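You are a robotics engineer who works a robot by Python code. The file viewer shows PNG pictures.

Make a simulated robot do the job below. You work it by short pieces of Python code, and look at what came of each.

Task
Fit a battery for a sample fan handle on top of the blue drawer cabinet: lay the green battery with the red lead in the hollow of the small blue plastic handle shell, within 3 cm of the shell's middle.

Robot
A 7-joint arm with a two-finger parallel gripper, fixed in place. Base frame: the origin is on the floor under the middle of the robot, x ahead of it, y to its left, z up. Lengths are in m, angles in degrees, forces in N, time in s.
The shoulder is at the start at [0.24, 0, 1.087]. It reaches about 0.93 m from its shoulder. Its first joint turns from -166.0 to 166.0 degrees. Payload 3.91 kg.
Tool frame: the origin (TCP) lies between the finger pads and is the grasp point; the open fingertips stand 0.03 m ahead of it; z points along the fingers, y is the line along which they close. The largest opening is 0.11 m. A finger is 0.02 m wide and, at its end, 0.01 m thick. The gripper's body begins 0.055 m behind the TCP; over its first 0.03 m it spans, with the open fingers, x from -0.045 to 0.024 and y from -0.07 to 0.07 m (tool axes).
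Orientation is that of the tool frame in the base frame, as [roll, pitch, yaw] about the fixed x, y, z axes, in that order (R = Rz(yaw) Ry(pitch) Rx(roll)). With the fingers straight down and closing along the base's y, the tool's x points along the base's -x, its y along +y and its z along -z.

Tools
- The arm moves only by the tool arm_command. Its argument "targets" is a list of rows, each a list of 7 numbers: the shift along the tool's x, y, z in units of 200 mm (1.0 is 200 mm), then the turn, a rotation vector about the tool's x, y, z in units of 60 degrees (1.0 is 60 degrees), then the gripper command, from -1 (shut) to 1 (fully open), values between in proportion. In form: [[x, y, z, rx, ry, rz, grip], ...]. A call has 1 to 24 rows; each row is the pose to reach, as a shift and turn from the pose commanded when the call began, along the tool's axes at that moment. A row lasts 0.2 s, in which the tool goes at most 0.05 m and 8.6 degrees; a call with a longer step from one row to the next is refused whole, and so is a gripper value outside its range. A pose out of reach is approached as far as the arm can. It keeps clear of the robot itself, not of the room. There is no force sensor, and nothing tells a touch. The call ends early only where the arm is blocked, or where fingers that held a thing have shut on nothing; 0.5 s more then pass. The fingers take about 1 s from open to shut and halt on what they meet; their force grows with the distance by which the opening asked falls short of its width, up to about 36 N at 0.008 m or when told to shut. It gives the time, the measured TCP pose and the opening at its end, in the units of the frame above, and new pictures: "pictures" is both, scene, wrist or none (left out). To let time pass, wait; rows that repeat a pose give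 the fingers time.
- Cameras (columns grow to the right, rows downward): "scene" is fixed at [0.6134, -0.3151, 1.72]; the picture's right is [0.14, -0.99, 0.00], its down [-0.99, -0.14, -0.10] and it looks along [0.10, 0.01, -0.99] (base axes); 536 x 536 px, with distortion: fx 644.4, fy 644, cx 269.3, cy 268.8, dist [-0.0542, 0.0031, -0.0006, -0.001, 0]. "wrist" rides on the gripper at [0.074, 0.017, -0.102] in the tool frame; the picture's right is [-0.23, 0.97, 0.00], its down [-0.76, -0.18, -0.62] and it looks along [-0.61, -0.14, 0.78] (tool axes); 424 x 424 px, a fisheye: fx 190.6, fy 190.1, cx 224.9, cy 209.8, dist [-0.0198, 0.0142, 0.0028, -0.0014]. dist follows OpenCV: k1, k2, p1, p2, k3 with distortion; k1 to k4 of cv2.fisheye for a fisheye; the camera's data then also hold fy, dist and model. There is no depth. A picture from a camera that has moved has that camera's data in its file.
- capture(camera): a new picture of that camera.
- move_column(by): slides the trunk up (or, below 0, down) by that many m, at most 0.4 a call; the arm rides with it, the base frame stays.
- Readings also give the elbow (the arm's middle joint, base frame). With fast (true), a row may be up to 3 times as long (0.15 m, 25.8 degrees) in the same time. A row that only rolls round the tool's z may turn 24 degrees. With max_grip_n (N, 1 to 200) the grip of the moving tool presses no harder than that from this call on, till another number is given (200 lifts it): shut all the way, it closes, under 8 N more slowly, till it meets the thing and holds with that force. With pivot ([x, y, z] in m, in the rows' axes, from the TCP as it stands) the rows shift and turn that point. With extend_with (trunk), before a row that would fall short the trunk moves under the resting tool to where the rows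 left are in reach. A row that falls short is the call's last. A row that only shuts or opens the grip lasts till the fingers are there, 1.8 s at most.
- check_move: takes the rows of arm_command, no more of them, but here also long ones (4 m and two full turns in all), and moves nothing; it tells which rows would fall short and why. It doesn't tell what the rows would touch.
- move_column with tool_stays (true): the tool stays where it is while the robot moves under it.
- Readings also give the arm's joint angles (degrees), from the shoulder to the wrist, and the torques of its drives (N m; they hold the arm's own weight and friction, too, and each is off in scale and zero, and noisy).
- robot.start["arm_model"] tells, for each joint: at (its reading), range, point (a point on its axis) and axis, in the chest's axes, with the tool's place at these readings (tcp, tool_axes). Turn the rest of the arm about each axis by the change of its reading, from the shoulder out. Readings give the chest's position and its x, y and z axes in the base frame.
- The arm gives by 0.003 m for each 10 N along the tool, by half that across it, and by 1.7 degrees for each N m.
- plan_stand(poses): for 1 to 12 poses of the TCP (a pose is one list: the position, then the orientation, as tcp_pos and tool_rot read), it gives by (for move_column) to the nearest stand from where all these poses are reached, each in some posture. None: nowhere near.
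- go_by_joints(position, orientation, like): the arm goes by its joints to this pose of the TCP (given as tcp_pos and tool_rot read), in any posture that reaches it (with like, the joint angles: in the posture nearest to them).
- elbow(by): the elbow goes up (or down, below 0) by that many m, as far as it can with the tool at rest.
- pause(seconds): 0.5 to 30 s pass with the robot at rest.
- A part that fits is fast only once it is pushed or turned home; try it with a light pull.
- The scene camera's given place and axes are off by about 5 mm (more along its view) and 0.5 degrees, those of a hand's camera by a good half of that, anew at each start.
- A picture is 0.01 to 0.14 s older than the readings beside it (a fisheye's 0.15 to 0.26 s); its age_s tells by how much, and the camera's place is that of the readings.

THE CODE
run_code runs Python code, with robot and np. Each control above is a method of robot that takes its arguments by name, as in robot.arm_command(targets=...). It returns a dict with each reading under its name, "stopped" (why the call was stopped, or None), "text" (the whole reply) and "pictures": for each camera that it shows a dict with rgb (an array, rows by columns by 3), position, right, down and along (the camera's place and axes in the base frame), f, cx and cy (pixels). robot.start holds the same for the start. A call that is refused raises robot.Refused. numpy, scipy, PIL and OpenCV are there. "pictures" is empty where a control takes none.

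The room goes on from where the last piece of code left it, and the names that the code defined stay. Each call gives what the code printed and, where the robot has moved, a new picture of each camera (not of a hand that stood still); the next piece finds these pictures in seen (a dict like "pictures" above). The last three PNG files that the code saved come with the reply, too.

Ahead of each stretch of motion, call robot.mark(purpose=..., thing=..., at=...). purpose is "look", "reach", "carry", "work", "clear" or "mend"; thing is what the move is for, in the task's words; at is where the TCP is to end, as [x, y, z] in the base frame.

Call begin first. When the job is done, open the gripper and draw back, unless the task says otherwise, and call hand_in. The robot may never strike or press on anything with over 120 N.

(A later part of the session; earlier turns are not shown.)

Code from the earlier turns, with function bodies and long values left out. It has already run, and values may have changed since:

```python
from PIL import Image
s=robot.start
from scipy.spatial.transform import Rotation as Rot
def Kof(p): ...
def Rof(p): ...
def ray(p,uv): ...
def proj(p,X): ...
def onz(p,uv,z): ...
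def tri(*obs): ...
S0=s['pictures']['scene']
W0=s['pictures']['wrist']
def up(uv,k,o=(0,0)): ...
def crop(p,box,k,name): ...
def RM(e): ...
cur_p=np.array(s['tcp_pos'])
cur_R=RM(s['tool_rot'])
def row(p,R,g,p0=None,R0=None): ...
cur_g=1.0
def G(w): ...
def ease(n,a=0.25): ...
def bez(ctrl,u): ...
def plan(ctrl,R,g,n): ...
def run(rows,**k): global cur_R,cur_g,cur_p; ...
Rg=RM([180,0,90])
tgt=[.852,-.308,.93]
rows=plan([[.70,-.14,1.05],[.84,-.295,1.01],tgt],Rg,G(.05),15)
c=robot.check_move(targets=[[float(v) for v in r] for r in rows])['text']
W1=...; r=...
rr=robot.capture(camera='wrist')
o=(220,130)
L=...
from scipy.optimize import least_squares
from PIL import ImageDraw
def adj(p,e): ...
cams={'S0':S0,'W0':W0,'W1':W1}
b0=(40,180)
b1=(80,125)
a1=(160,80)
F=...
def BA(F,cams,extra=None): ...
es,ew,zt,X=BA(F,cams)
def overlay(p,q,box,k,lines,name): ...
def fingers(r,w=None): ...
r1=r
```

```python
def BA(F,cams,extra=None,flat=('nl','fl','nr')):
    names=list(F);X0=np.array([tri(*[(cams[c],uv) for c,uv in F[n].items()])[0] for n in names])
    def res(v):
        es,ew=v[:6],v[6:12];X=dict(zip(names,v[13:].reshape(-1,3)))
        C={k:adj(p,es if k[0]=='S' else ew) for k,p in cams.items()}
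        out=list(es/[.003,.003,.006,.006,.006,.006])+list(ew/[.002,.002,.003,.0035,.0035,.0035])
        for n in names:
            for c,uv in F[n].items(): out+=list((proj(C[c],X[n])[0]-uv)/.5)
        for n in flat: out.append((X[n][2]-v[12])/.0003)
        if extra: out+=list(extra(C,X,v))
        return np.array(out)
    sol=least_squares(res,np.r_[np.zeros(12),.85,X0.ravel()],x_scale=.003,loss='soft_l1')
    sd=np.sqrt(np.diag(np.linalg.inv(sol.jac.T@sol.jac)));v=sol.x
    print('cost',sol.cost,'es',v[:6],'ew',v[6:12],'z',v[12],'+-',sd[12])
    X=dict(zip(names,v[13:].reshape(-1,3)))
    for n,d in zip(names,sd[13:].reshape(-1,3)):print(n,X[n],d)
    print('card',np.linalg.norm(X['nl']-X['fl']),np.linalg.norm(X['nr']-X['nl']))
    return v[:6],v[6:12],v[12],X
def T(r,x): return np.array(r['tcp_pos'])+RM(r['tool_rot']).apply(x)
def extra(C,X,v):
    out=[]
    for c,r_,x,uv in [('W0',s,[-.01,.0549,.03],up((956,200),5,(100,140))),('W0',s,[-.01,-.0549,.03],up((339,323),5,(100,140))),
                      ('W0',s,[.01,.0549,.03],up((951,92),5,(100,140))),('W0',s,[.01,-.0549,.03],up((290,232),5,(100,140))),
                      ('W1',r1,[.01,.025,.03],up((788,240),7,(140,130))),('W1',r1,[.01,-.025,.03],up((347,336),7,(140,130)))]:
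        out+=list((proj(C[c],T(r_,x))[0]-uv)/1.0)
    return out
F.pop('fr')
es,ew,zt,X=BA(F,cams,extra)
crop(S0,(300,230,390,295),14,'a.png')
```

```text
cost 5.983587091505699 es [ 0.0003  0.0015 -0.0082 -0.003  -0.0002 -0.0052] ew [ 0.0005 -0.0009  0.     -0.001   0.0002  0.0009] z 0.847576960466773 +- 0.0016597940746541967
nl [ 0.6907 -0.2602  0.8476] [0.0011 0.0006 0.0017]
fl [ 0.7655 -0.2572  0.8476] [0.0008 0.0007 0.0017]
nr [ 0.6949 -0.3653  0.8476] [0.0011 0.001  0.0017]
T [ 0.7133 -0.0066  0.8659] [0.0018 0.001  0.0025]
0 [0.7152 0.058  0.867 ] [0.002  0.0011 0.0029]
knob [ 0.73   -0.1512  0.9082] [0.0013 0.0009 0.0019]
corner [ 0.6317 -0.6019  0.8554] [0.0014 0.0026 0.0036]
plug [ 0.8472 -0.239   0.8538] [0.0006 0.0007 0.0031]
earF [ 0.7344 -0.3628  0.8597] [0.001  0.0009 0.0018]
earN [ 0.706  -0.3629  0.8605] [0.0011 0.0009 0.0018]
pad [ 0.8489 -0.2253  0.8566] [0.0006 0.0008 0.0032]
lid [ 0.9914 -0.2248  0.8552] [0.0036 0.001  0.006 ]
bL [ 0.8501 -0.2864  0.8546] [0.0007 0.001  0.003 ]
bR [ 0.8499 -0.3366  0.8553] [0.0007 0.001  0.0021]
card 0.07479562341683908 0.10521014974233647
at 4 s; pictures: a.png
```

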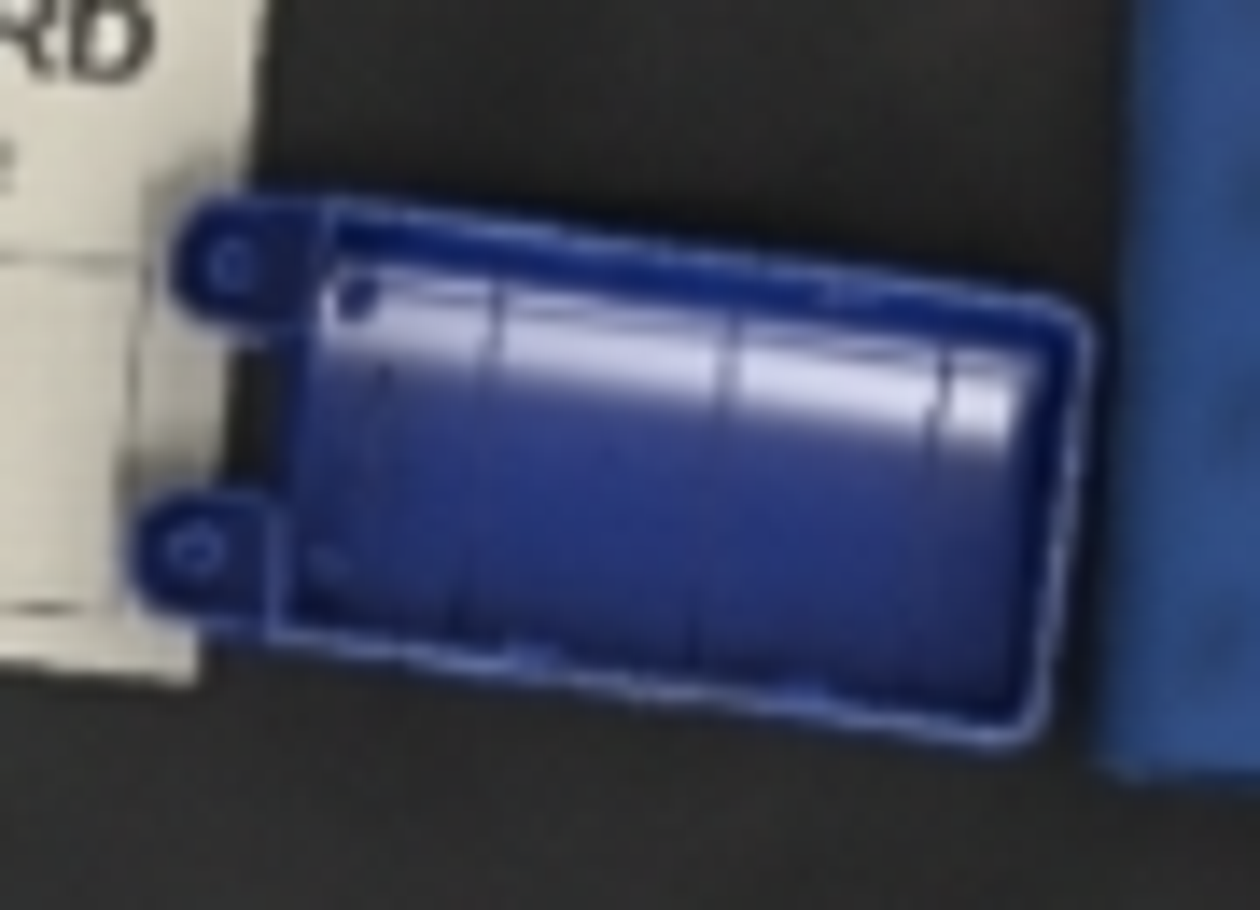

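```python
tgt=[.8505,-.3110,.8815]
robot.mark(purpose='reach',thing='green battery',at=tgt)
r2=run(plan([[.8505,-.311,.91],tgt],RM([180,0,90.3]),G(.032),5))
W2=robot.capture(camera='wrist')['pictures']['wrist']
def cyl(a,b,rad=.0072,col='cyan'):
    a=np.array(a);b=np.array(b);u=(b-a)/np.linalg.norm(b-a);e1=np.cross(u,[0,0,1]);e1/=np.linalg.norm(e1);e2=np.cross(e1,u);t=np.linspace(0,2*np.pi,30)[:,None]
    return [(c+rad*(np.cos(t)*e1+np.sin(t)*e2),col) for c in(a,b)]
overlay(W2,adj(W2,ew),(150,90,300,260),7,fingers(r2)+cyl(X['bL'],X['bR']),'a.png')
overlay(W1,adj(W1,ew),(150,90,300,260),7,cyl(X['bL'],X['bR']),'b.png')
```

```text
clock: 5.2
tcp_pos: [0.8515, -0.3104, 0.8835]
tool_rot: [-179.8, 0.0, 90.6]
grip_width: 0.031
joint angles: [51.1, 92.5, -95.5, 48.4, -84.5, 87.7, -93.4]
joint torques: [-0.23, 17.47, 6.4, -0.38, -0.03, -0.01, -0.1]
elbow: [0.492, -0.2584, 1.0999]
joints allow a turn about the tool's z of: [260.0, -70.0]
trunk travel left (down, up): [-0.602, 0.08]
chest position: [0.1396, 0.0, 1.0877]
chest axes: [[1.0, 0.0, 0.0], [0.0, 1.0, 0.0], [0.0, 0.0, 1.0]]
at 5 s; pictures: scene, wrist, a.png, b.png
```

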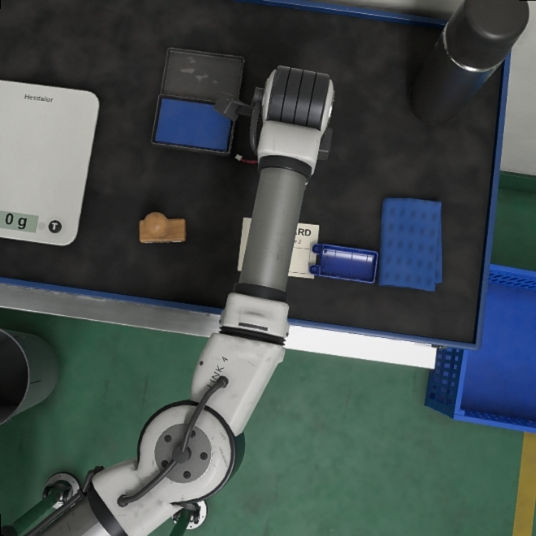

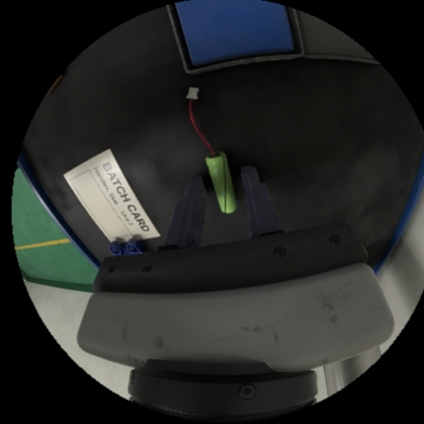

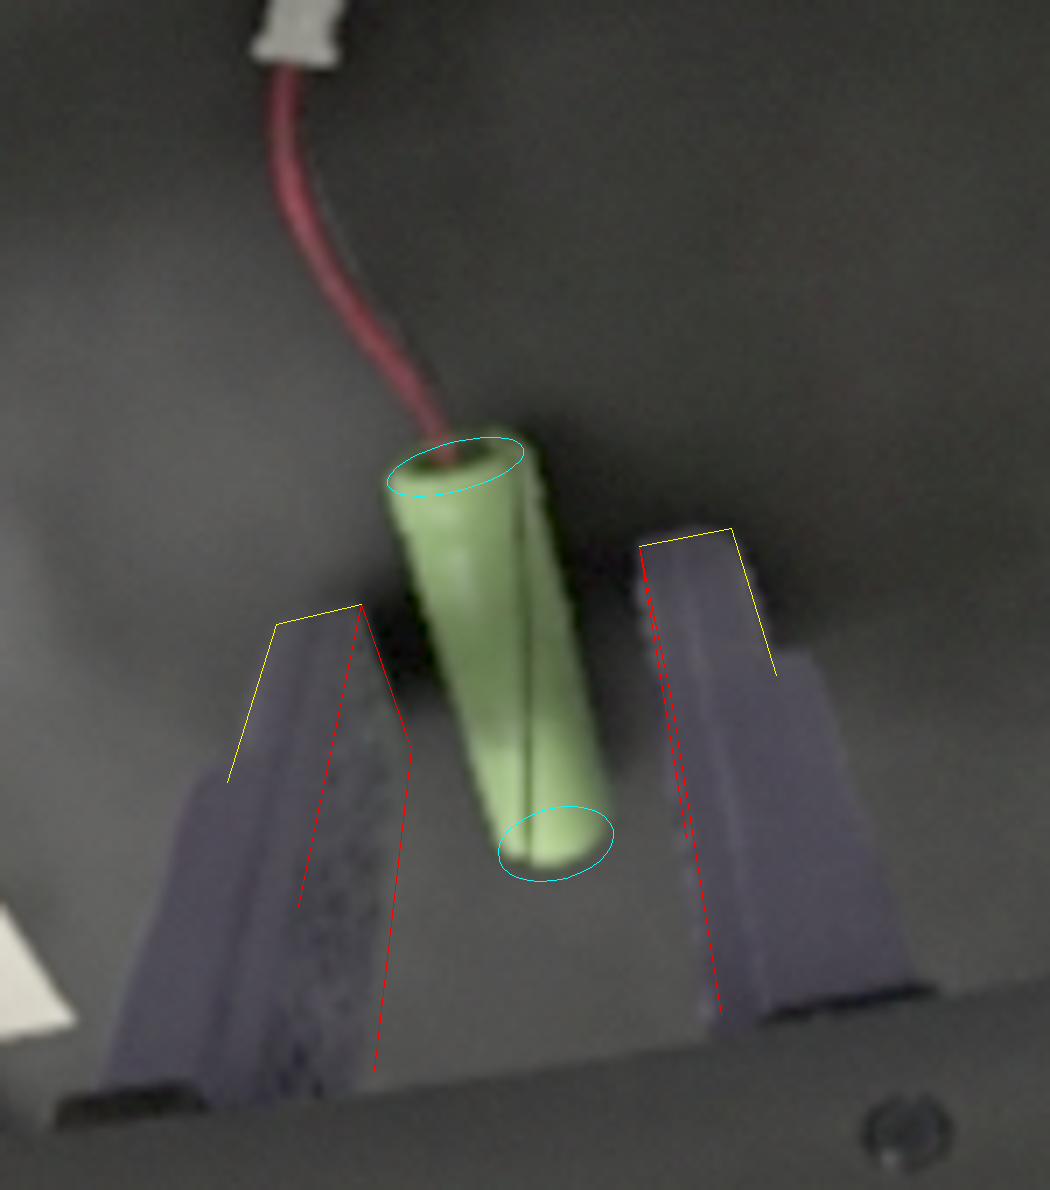

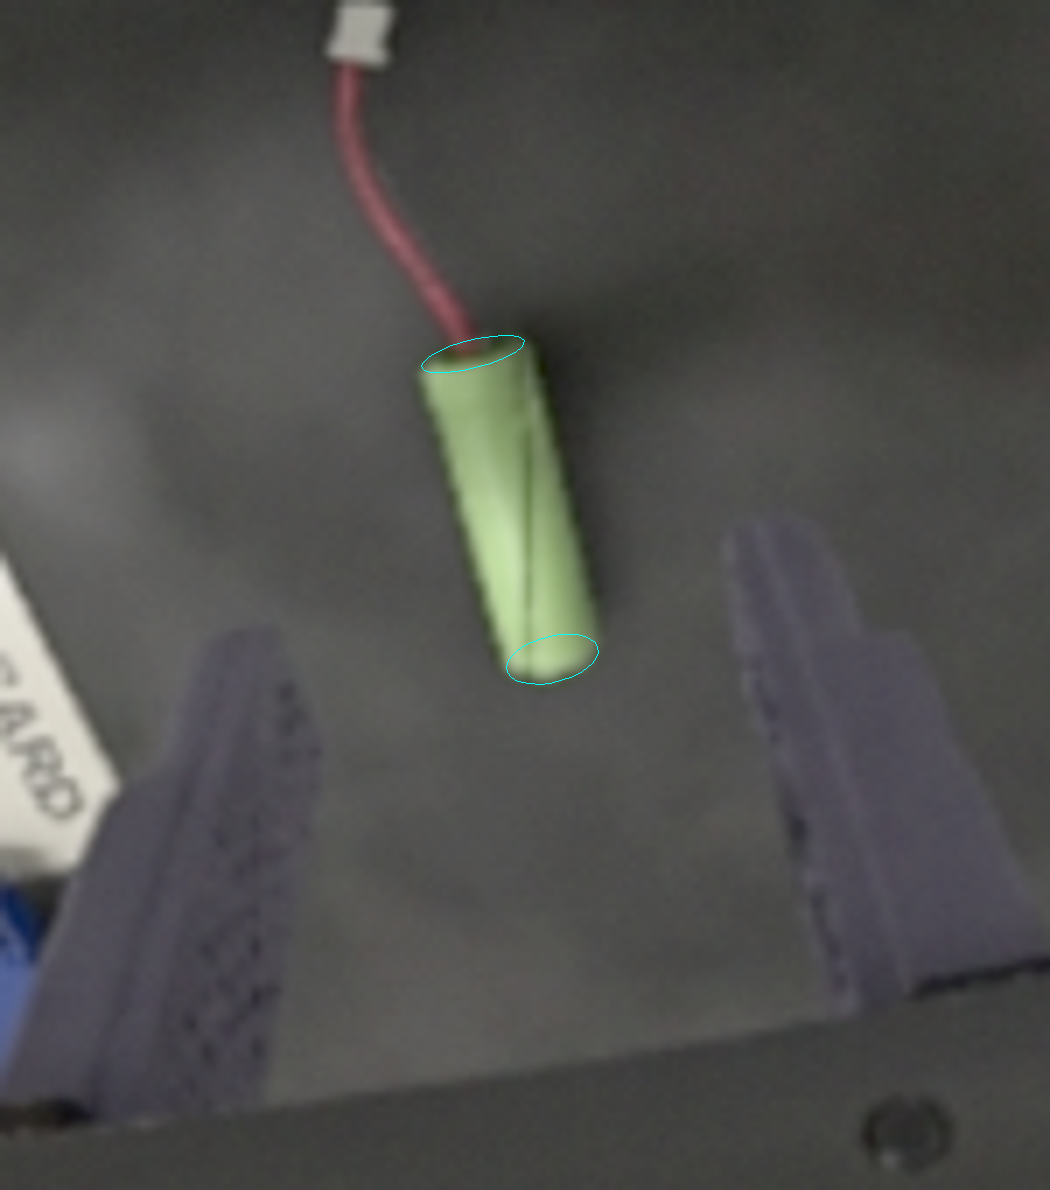

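```python
print(W2['position'],seen['wrist']['position'])
W2=robot.capture(camera='wrist')['pictures']['wrist'];print(W2['position'])
Rct=RM(s['tool_rot']).inv().as_matrix()@Rof(W0);pct=RM(s['tool_rot']).inv().apply(W0['position']-np.array(s['tcp_pos']))
def pose_of(W,w):
    R=Rot.from_matrix(Rof(W)@Rct.T);return {'tcp_pos':W['position']-R.apply(pct),'tool_rot':R.as_euler('xyz',degrees=True),'grip_width':w}
print(pct,pose_of(W1,.05),pose_of(W2,.031))
r2=pose_of(W2,.031)
overlay(W2,adj(W2,ew),(150,70,300,240),7,fingers(r2)+cyl(X['bL'],X['bR']),'a.png')
crop(W2,(50,135,180,270),8,'b.png')
print([(n,(proj(adj(W2,ew),X[n])[0]-(50,135)+.5)*8-.5) for n in('nl','fl','earF','earN')])
```

```text
[ 0.8683 -0.2372  0.9826] [ 0.8683 -0.2372  0.9826]
[ 0.8683 -0.2372  0.9826]
[ 0.0737  0.0173 -0.1029] {'tcp_pos': array([ 0.8523, -0.308 ,  0.9294]), 'tool_rot': array([-179.8057,    0.0611,   90.0761]), 'grip_width': 0.05} {'tcp_pos': array([ 0.8515, -0.3113,  0.8799]), 'tool_rot': array([-179.8487,    0.1318,   90.6231]), 'grip_width': 0.031}
[('nl', array([105.1413, 324.2153])), ('fl', array([476.9814, 112.2021])), ('earF', array([657.4505, 904.966 ])), ('earN', array([513.4735, 923.3543]))]
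at 5 s; pictures: a.png, b.png
```

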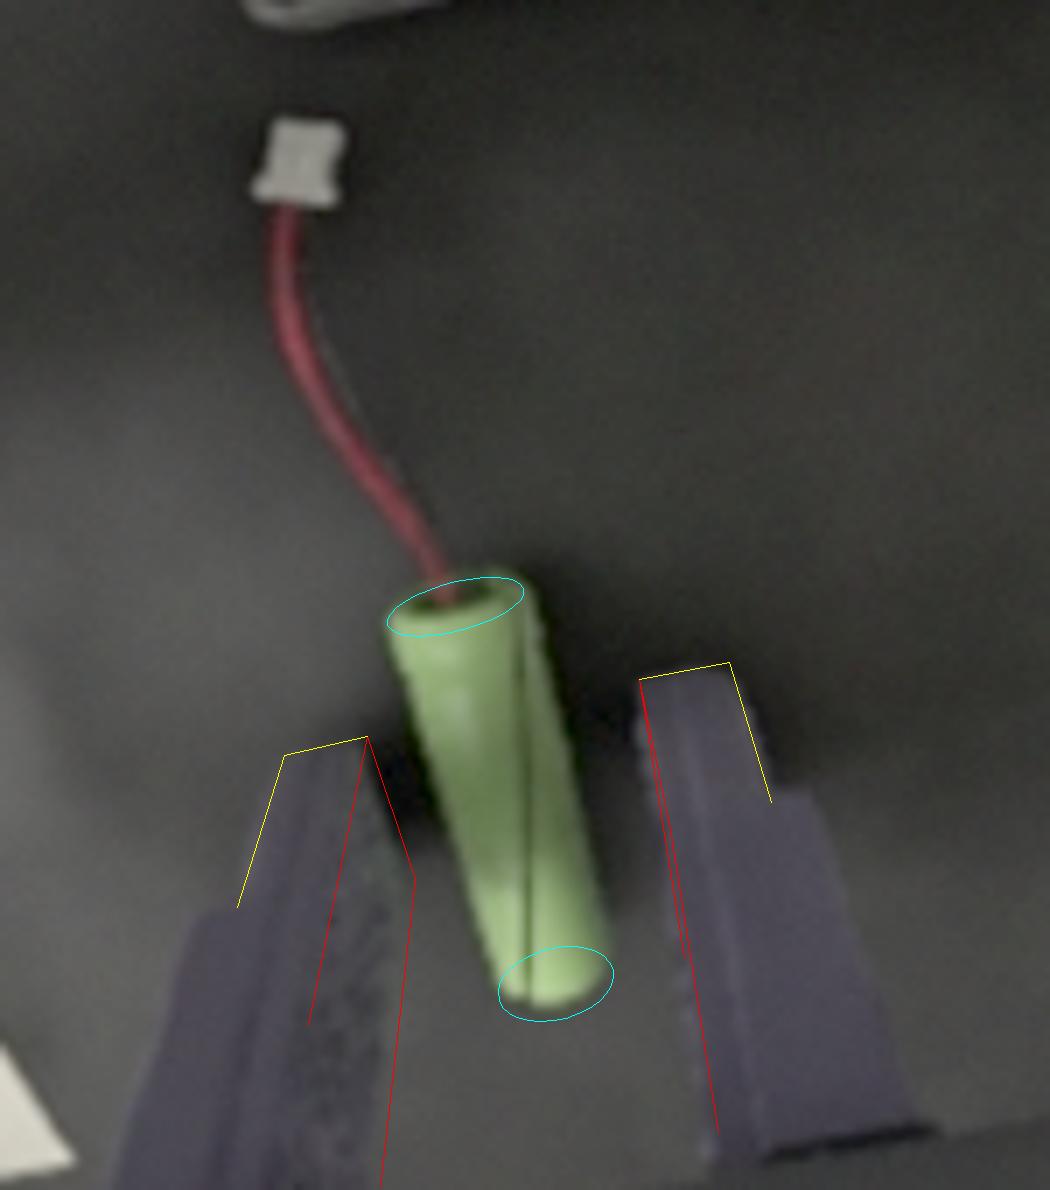

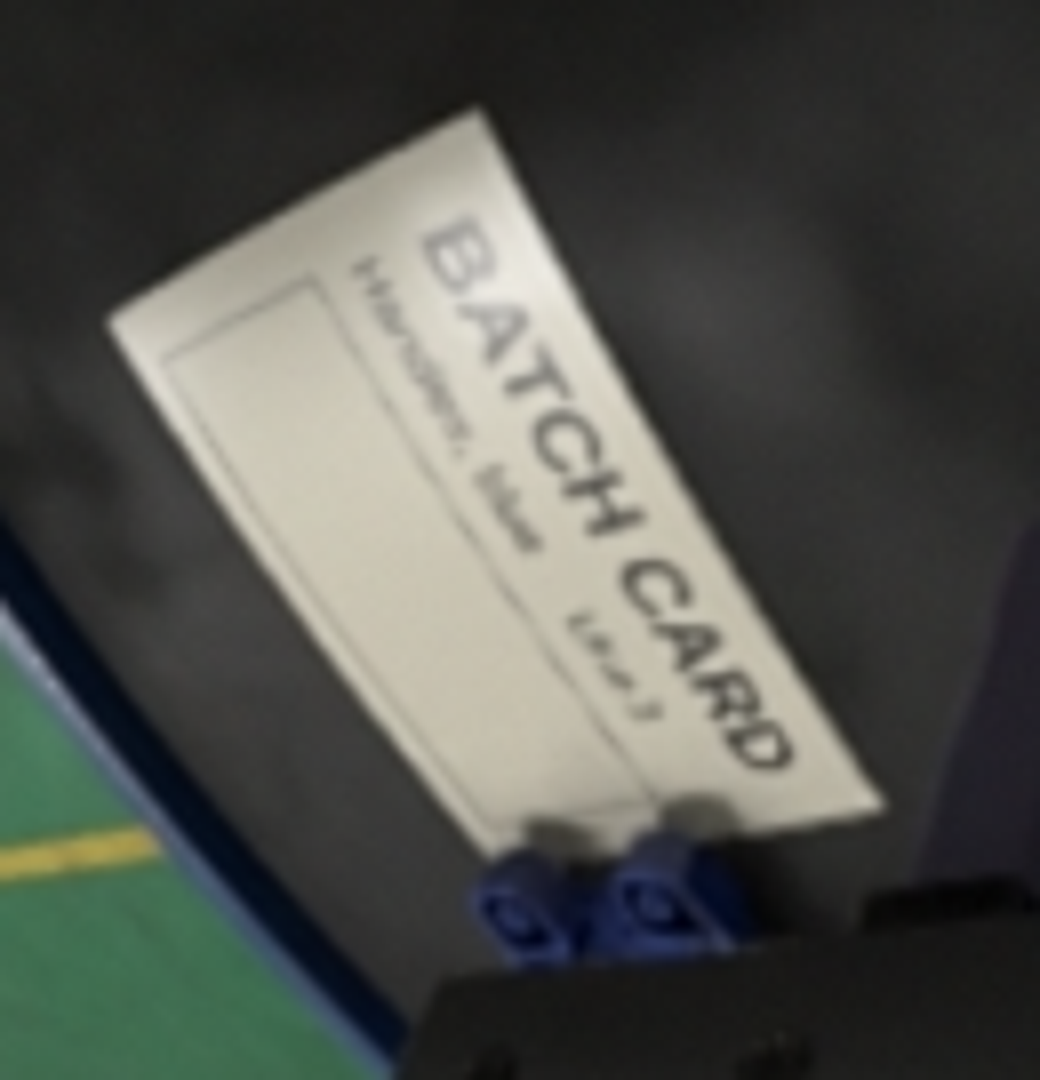

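```python
cams['W2']=W2;b2=(50,135)
F['nl']['W2']=up((104,320),8,b2);F['fl']['W2']=up((479,104),8,b2);F['earF']['W2']=up((655,903),8,b2);F['earN']['W2']=up((511,921),8,b2)
F['fr']={'S0':up((597,571),6,o),'W2':up((890,807),8,b2)}
F['plug']['W2']=up((301,161),7,(150,70));F['bL']['W2']=up((458,600),7,(150,70));F['bR']['W2']=up((553,972),7,(150,70))
es,ew,zt,X=BA(F,cams,extra,flat=('nl','fl','nr','fr'))
Sa=adj(S0,es);oc=(300,230)
C4=np.array([onz(Sa,up(uv,14,oc),.865) for uv in[(330,203),(1092,308),(1035,745),(272,632)]]);print(C4,C4.mean(0))
robot.mark(purpose='reach',thing='green battery',at=[float(v) for v in cur_p])
r3=run([[0,0,0,0,0,0,-1]],max_grip_n=15)
W3=robot.capture(camera='wrist')['pictures']['wrist'];print(pose_of(W3,0))
overlay(W3,adj(W3,ew),(150,70,300,240),7,cyl(X['bL'],X['bR']),'a.png')
```

```text
cost 9.318204227548698 es [ 0.0002  0.0016 -0.0087 -0.0036 -0.0002 -0.0061] ew [ 0.0005 -0.0005  0.0001  0.0022  0.0006  0.0012] z 0.8463141144679744 +- 0.0013382151912552603
nl [ 0.6899 -0.26    0.8464] [0.001  0.0006 0.0013]
fl [ 0.7651 -0.2568  0.8463] [0.0008 0.0006 0.0014]
nr [ 0.6945 -0.3653  0.8463] [0.001  0.001  0.0014]
T [ 0.7124 -0.0063  0.8658] [0.0017 0.001  0.0025]
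0 [0.7143 0.0582 0.8672] [0.0019 0.0011 0.0028]
knob [ 0.7294 -0.1508  0.9077] [0.0012 0.0008 0.0019]
corner [ 0.6314 -0.6025  0.854 ] [0.0014 0.0023 0.0033]
plug [ 0.8469 -0.2385  0.8526] [0.0006 0.0007 0.0026]
earF [ 0.7341 -0.3628  0.859 ] [0.0009 0.0008 0.0014]
earN [ 0.7056 -0.3628  0.8598] [0.001  0.0008 0.0015]
pad [ 0.8488 -0.225   0.8551] [0.0006 0.0008 0.003 ]
lid [ 0.9892 -0.2248  0.859 ] [0.0034 0.001  0.0055]
bL [ 0.8501 -0.2867  0.8527] [0.0006 0.001  0.0025]
bR [ 0.8498 -0.3366  0.8536] [0.0006 0.001  0.0017]
fr [ 0.7695 -0.3627  0.8462] [0.0008 0.0009 0.0014]
card 0.07520269554135277 0.1054969487325934
[[ 0.7405 -0.3709  0.865 ]
 [ 0.7409 -0.4452  0.865 ]
 [ 0.6981 -0.4452  0.865 ]
 [ 0.6984 -0.371   0.865 ]] [ 0.7195 -0.4081  0.865 ]
clock: 6.9
tcp_pos: [0.8515, -0.3104, 0.884]
tool_rot: [-179.8, 0.1, 90.1]
grip_width: 0.0129
joint angles: [51.0, 92.5, -95.5, 48.4, -84.5, 87.7, -93.0]
joint torques: [-0.27, 17.34, 6.33, -0.38, -0.06, -0.03, -0.14]
elbow: [0.494, -0.2605, 1.0999]
joints allow a turn about the tool's z of: [260.0, -70.0]
trunk travel left (down, up): [-0.602, 0.08]
chest position: [0.1396, 0.0, 1.0877]
chest axes: [[1.0, 0.0, 0.0], [0.0, 1.0, 0.0], [0.0, 0.0, 1.0]]
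{'tcp_pos': array([ 0.85  , -0.3108,  0.8818]), 'tool_rot': array([-179.837 ,    0.0226,   90.1891]), 'grip_width': 0}
at 7 s; pictures: scene, wrist, a.png
```

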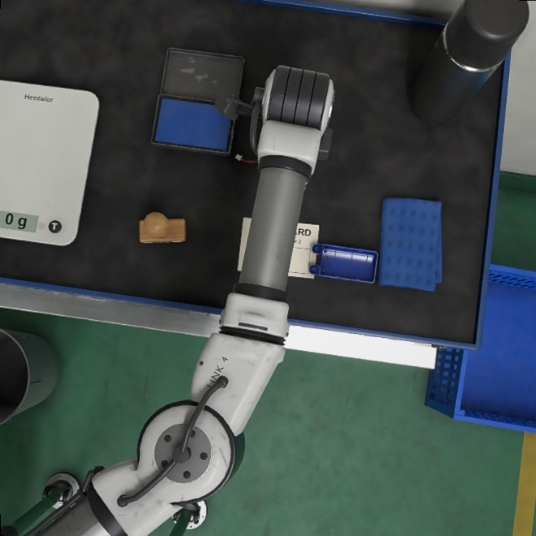

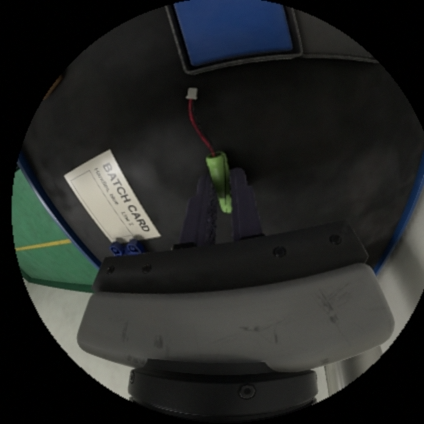

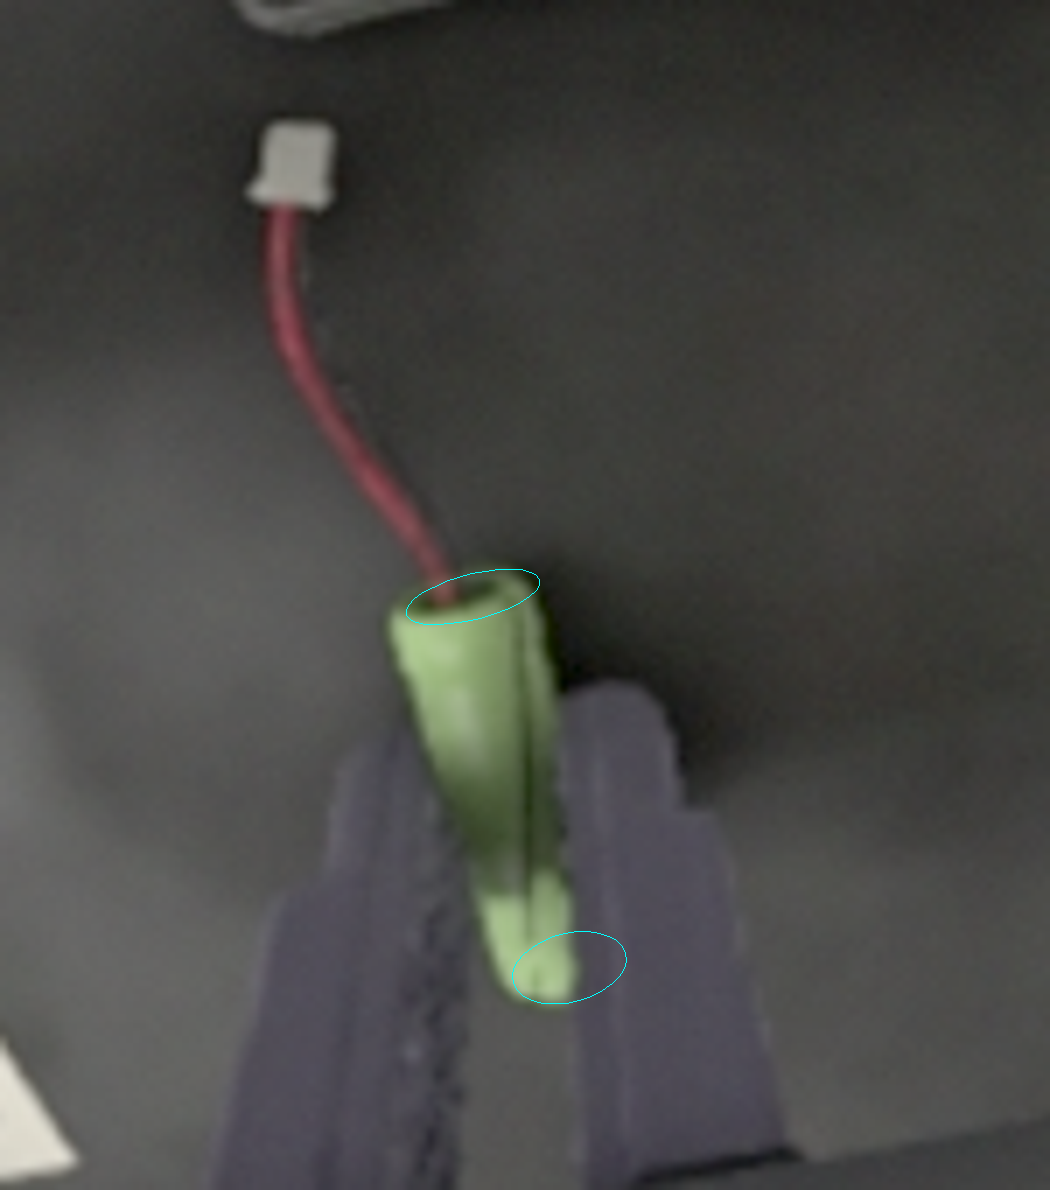

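```python
pn=np.array([.074,.017,-.102])
def BA2(F,cams,tcps,flat=('nl','fl','nr','fr'),verbose=True):
    names=list(F);X0=np.array([tri(*[(cams[c],uv) for c,uv in F[n].items()])[0] for n in names]);wk=[k for k in cams if k[0]=='W'];m=13+6*len(wk)
    def build(v):
        es,ew=v[:6],v[6:12];C={};TP={}
        for k,p in cams.items():
            if k[0]=='S':C[k]=adj(p,es);continue
            d=v[13+6*wk.index(k):][:6];R=Rot.from_rotvec(d[3:])*Rot.from_matrix(Rof(p)@Rct.T);t=np.array(tcps[k])+d[:3];q=dict(p);q['position']=t+R.apply(pn);q['right'],q['down'],q['along']=(R.as_matrix()@Rct).T
            C[k]=adj(q,ew);TP[k]=(t,R)
        return C,TP,dict(zip(names,v[m:].reshape(-1,3)))
    def res(v):
        C,TP,X=build(v)
        out=list(v[:6]/[.003,.003,.007,.006,.006,.006])+list(v[6:12]/[.002,.002,.003,.0035,.0035,.0035])+list((v[13:m].reshape(-1,6)/[.0007,.0007,.0007,.002,.002,.002]).ravel())
        for n in names:
            for c,uv in F[n].items(): out+=list((proj(C[c],X[n])[0]-uv)/.4)
        for n in flat: out.append((X[n][2]-v[12])/.0003)
        for n in('bL','bR'): out.append((X[n][2]-v[12]-.0068)/.0007)
        for c,x,uv in [('W0',[-.01,.0549,.03],up((956,200),5,(100,140))),('W0',[-.01,-.0549,.03],up((339,323),5,(100,140))),
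                      ('W0',[.01,.0549,.03],up((951,92),5,(100,140))),('W0',[.01,-.0549,.03],up((290,232),5,(100,140))),
                      ('W1',[.01,.025,.03],up((788,240),7,(140,130))),('W1',[.01,-.025,.03],up((347,336),7,(140,130)))]:
            out+=list((proj(C[c],TP[c][0]+TP[c][1].apply(x))[0]-uv)/1.0)
        return np.array(out)
    sol=least_squares(res,np.r_[np.zeros(12),.847,np.zeros(m-13),X0.ravel()],x_scale=.003,loss='soft_l1')
    cov=np.linalg.inv(sol.jac.T@sol.jac);v=sol.x;C,TP,X=build(v)
    print('cost',sol.cost,'es',v[:6],'ew',v[6:12],'z',v[12],cov[12,12]**.5)
    for i,k in enumerate(wk):
        j=13+6*i+2;print(k,TP[k][0],'tips above top',TP[k][0][2]-.03-v[12],(cov[j,j]+cov[12,12]-2*cov[j,12])**.5)
    if verbose:
        for n in names:print(n,X[n])
    return v,C,TP,X
tcps={'W0':[.5556,.0207,1.052],'W1':[.8517,-.3078,.930],'W2':[.8511,-.3108,.8826]}
v,C,TP,X=BA2(F,cams,tcps)
C4=np.array([onz(C['S0'],up(uv,14,oc),.865) for uv in[(330,203),(1092,308),(1035,745),(272,632)]]);print(C4,C4.mean(0))
```

```text
cost 10.058806556884448 es [ 0.0002  0.0014 -0.0077 -0.0026 -0.0008 -0.0047] ew [ 0.0015 -0.0004 -0.0003 -0.0021 -0.0002  0.0014] z 0.8487300554010727 0.001628418526592449
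W0 [0.5558 0.0206 1.0522] tips above top 0.17343435149048736 0.0017218881869102006
W1 [ 0.8517 -0.3073  0.9303] tips above top 0.051600543411460476 0.0015988035889650562
W2 [ 0.8509 -0.3111  0.8819] tips above top 0.003145470031548858 0.0014074319950917516
nl [ 0.6909 -0.2596  0.8488]
fl [ 0.7657 -0.2566  0.8487]
nr [ 0.6951 -0.3645  0.8488]
T [ 0.7137 -0.0063  0.8667]
0 [0.7157 0.0583 0.8678]
knob [ 0.7303 -0.1507  0.909 ]
corner [ 0.632  -0.6006  0.8567]
plug [ 0.8471 -0.2385  0.8554]
earF [ 0.7346 -0.362   0.8614]
earN [ 0.7062 -0.3621  0.8622]
pad [ 0.8489 -0.2249  0.858 ]
lid [ 0.9918 -0.2244  0.8549]
bL [ 0.8502 -0.2862  0.8555]
bR [ 0.8498 -0.3362  0.8557]
fr [ 0.7698 -0.3622  0.8487]
[[ 0.7413 -0.3703  0.865 ]
 [ 0.7416 -0.4446  0.865 ]
 [ 0.6988 -0.4444  0.865 ]
 [ 0.6993 -0.3703  0.865 ]] [ 0.7203 -0.4074  0.865 ]
at 7 s; pictures: none, as the robot has not moved
```

```python
tgt=[.7203,-.407,.945]
rows=plan([[.8505,-.311,.985],[.76,-.378,.985],tgt],RM([180,0,90.0]),-1,10)
c=robot.check_move(targets=[[float(v) for v in r] for r in rows])['text'];print(c)
if 'every row' in c:
    robot.mark(purpose='carry',thing='green battery',at=tgt)
    r4=run(rows)
```

```text
every row is in reach
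clock: 9.3
tcp_pos: [0.7206, -0.4073, 0.946]
tool_rot: [-179.9, 0.2, 90.1]
grip_width: 0.0128
joint angles: [75.1, 98.3, -91.9, 69.3, -81.7, 91.3, -96.1]
joint torques: [-0.43, 15.74, 7.55, -0.9, -0.08, 0.03, -0.1]
elbow: [0.3665, -0.3346, 1.14]
joints allow a turn about the tool's z of: [270.0, -70.0]
trunk travel left (down, up): [-0.602, 0.08]
chest position: [0.1396, 0.0, 1.0877]
chest axes: [[1.0, 0.0, 0.0], [0.0, 1.0, 0.0], [0.0, 0.0, 1.0]]
at 9 s; pictures: scene, wrist
```

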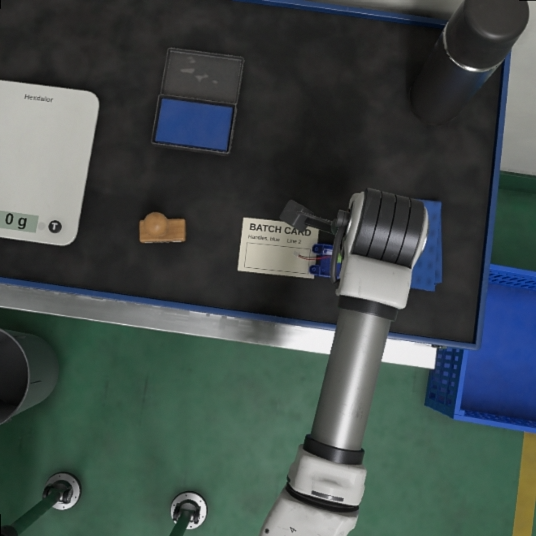

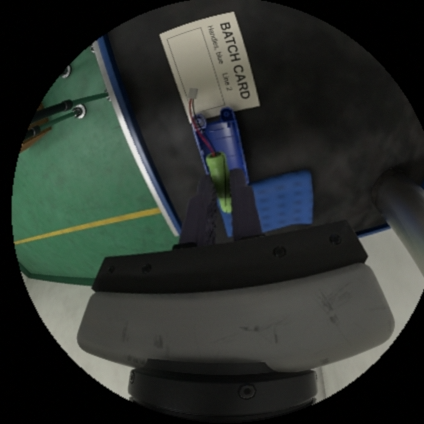

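```python
W4=robot.capture(camera='wrist')['pictures']['wrist'];print(pose_of(W4,0))
ew=v[6:12];W4a=adj(W4,ew)
b4=(150,5);c4=(180,95)
print([(n,(proj(W4a,X[n])[0]-b4+.5)*8-.5) for n in('nl','fl','nr','fr','earF','earN')])
crop(W4,(150,5,275,135),8,'a.png')
overlay(W4,W4a,(180,95,265,195),12,[(np.r_[C4,C4[:1]],'red')],'b.png')
overlay(W4,W4a,(180,95,265,195),12,[],'c.png')
```

```text
{'tcp_pos': array([ 0.7203, -0.4072,  0.9442]), 'tool_rot': array([-179.8732,    0.1476,   90.2692]), 'grip_width': 0}
[('nl', array([ 77.241 , 214.7357])), ('fl', array([682.4323,  30.3351])), ('nr', array([329.3615, 929.2938])), ('fr', array([895.567 , 791.0744])), ('earF', array([623.2422, 853.4279])), ('earN', array([392.0362, 909.4754]))]
at 9 s; pictures: a.png, b.png, c.png
```

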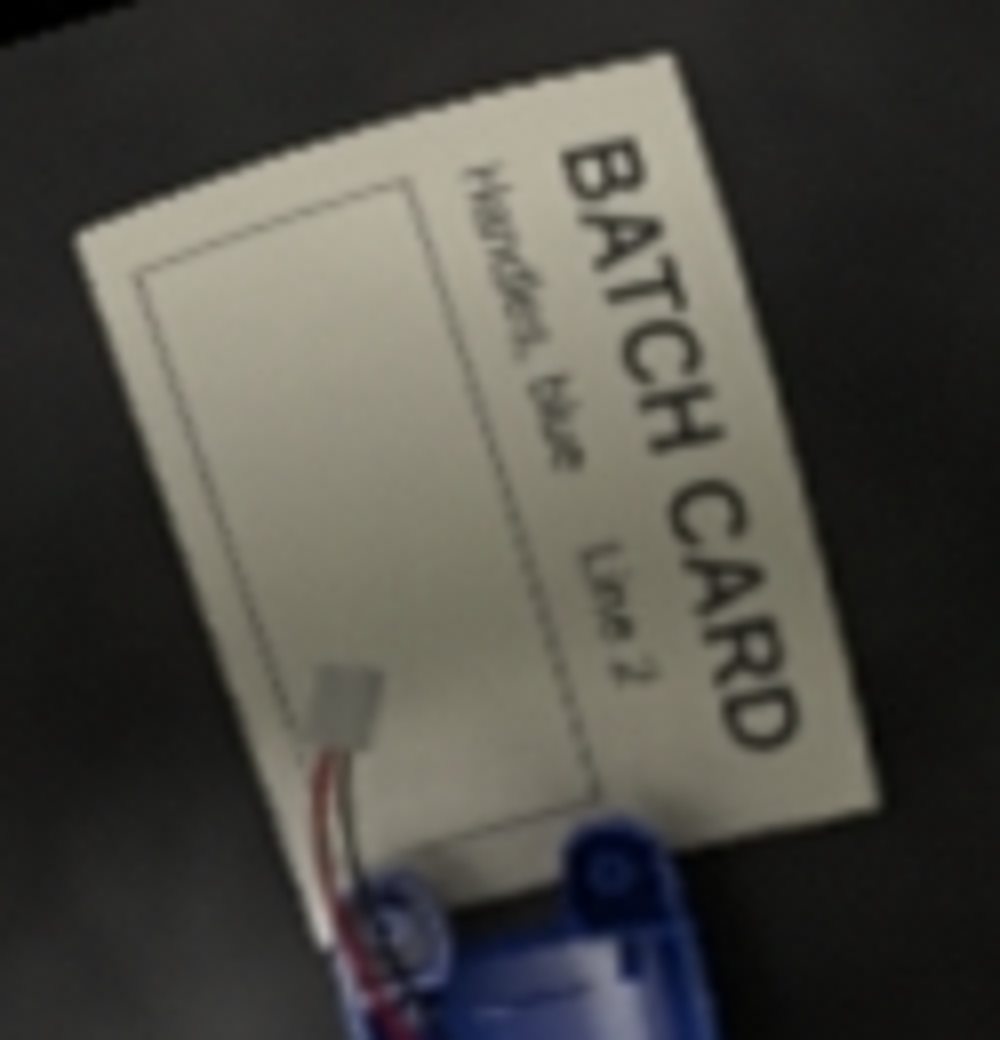

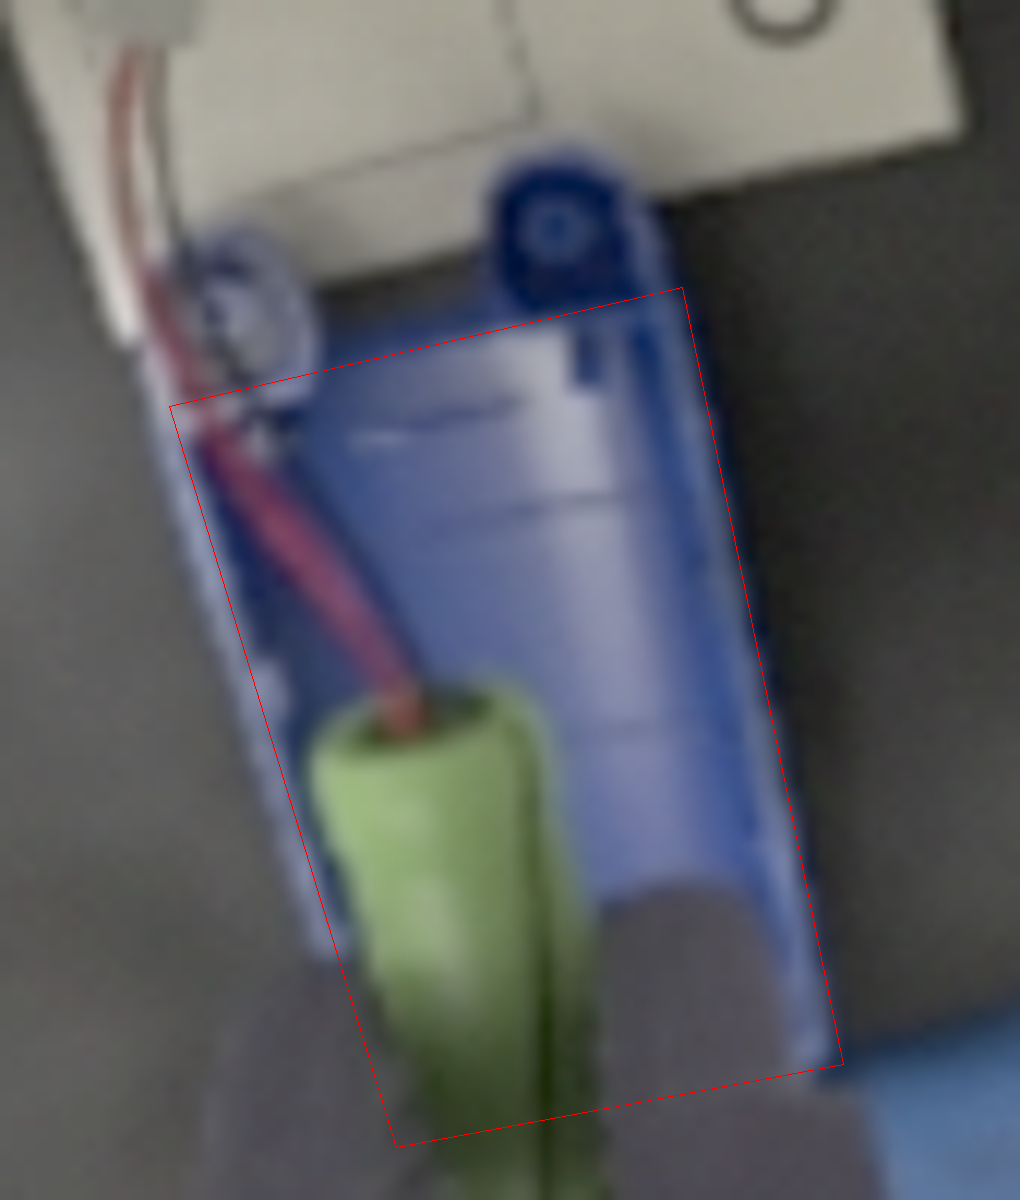

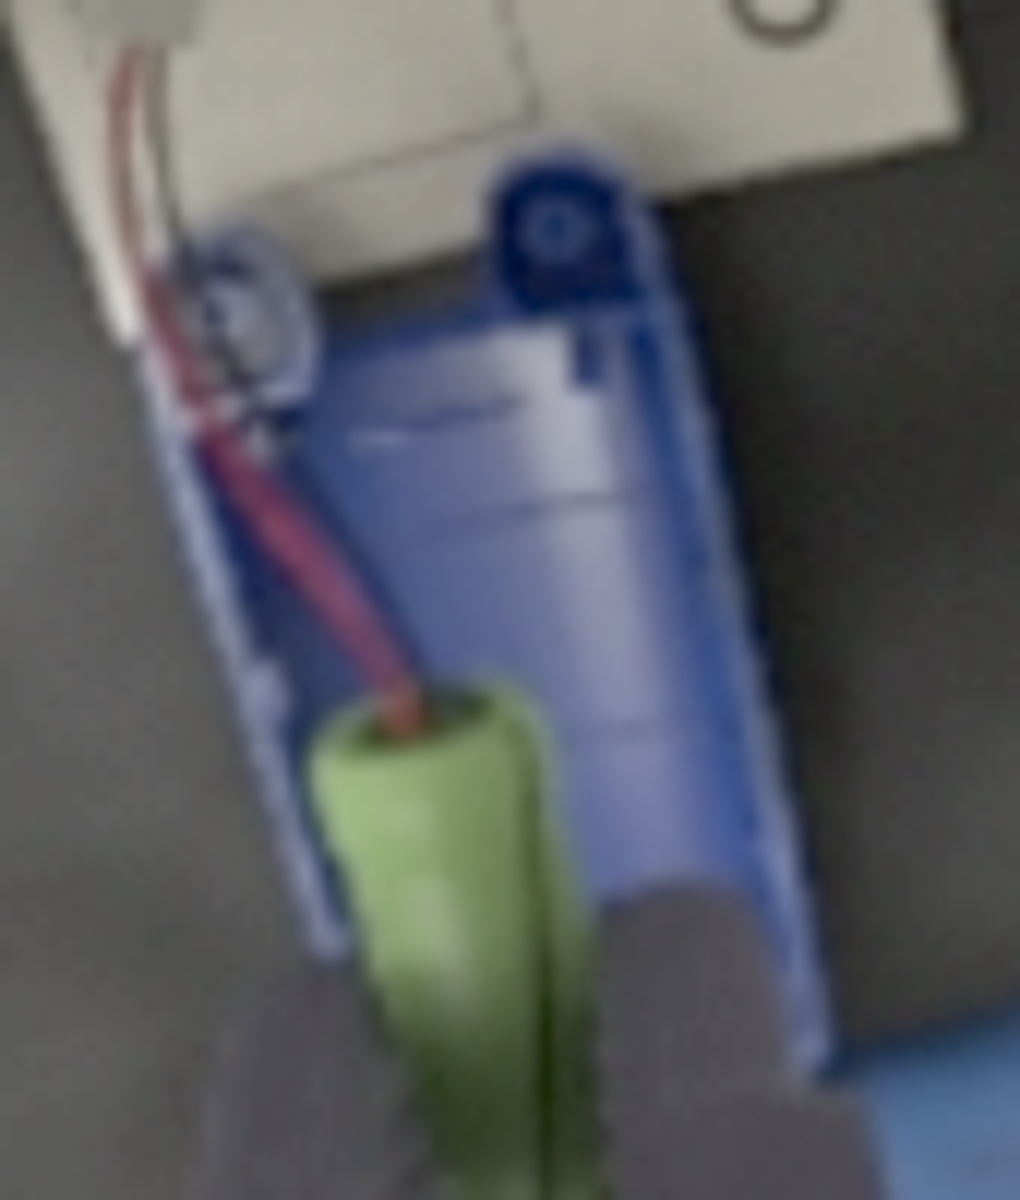

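```python
cams['W4']=W4;tcps['W4']=[.7204,-.4072,.9454]
F['nl']['W4']=up((72,237),8,b4);F['fl']['W4']=up((672,49),8,b4);F['fr']['W4']=up((884,808),8,b4);F['nr']['W4']=up((319,954),8,b4);F['earF']['W4']=up((609,871),8,b4)
v,C,TP,X=BA2(F,cams,tcps)
for z in(.860,.865,.870):
    print(z)
    print(' S',np.array([onz(C['S0'],up(uv,14,oc),z)[:2] for uv in[(330,203),(1092,308),(1035,745),(272,632)]]).ravel())
    print(' W4',np.array([onz(C['W4'],up(uv,12,c4),z)[:2] for uv in[(675,305),(822,1040),(325,940),(165,430)]]).ravel())
    print(' W1',np.array([onz(C['W1'],up(uv,8,b1),z)[:2] for uv in[(490,975),(440,905)]]).ravel())
overlay(W1,W1,(115,205,170,260),18,[],'a.png');overlay(W2,W2,(100,228,155,265),18,[],'b.png');overlay(W0,W0,(72,218,115,255),22,[],'c.png')
```

```text
cost 13.891268044349093 es [ 0.      0.0021 -0.012  -0.0035  0.0001 -0.0052] ew [ 0.0015 -0.0002 -0.0005 -0.0002 -0.0004  0.0027] z 0.8475555137976137 0.001450203036328353
W0 [0.5556 0.0207 1.0522] tips above top 0.17465975316955962 0.0015611491657470092
W1 [ 0.8516 -0.3077  0.9303] tips above top 0.05274661113261836 0.0014430459360691094
W2 [ 0.8508 -0.3115  0.8815] tips above top 0.003982271391490877 0.0013075515571298246
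W4 [ 0.7212 -0.4065  0.9455] tips above top 0.0678955667027572 0.00146216191518316
nl [ 0.6898 -0.26    0.8476]
fl [ 0.765  -0.2569  0.8475]
nr [ 0.6935 -0.366   0.8476]
T [ 0.7121 -0.0061  0.8677]
0 [0.714  0.0583 0.8694]
knob [ 0.729  -0.1507  0.9089]
corner [ 0.6305 -0.6035  0.8546]
plug [ 0.8468 -0.2387  0.8535]
earF [ 0.7334 -0.363   0.8601]
earN [ 0.705  -0.3631  0.861 ]
pad [ 0.8487 -0.225   0.856 ]
lid [ 0.9907 -0.2249  0.8569]
bL [ 0.85   -0.2868  0.8543]
bR [ 0.8495 -0.3371  0.8546]
fr [ 0.7691 -0.3632  0.8475]
0.86
 S [ 0.7409 -0.3717  0.7413 -0.4468  0.698  -0.4466  0.6984 -0.3717]
 W4 [ 0.7412 -0.3715  0.7408 -0.4435  0.6978 -0.4226  0.6979 -0.372 ]
 W1 [ 0.6975 -0.4084  0.698  -0.3888]
0.865
 S [ 0.7401 -0.3713  0.7405 -0.446   0.6975 -0.4459  0.6979 -0.3714]
 W4 [ 0.7412 -0.3704  0.7408 -0.4405  0.6989 -0.4202  0.699  -0.3709]
 W1 [ 0.7025 -0.4034  0.703  -0.3843]
0.87
 S [ 0.7394 -0.371   0.7398 -0.4452  0.697  -0.4451  0.6974 -0.3711]
 W4 [ 0.7411 -0.3694  0.7407 -0.4375  0.7    -0.4178  0.7001 -0.3699]
 W1 [ 0.7075 -0.3983  0.708  -0.3798]
at 9 s; pictures: a.png, b.png, c.png
```

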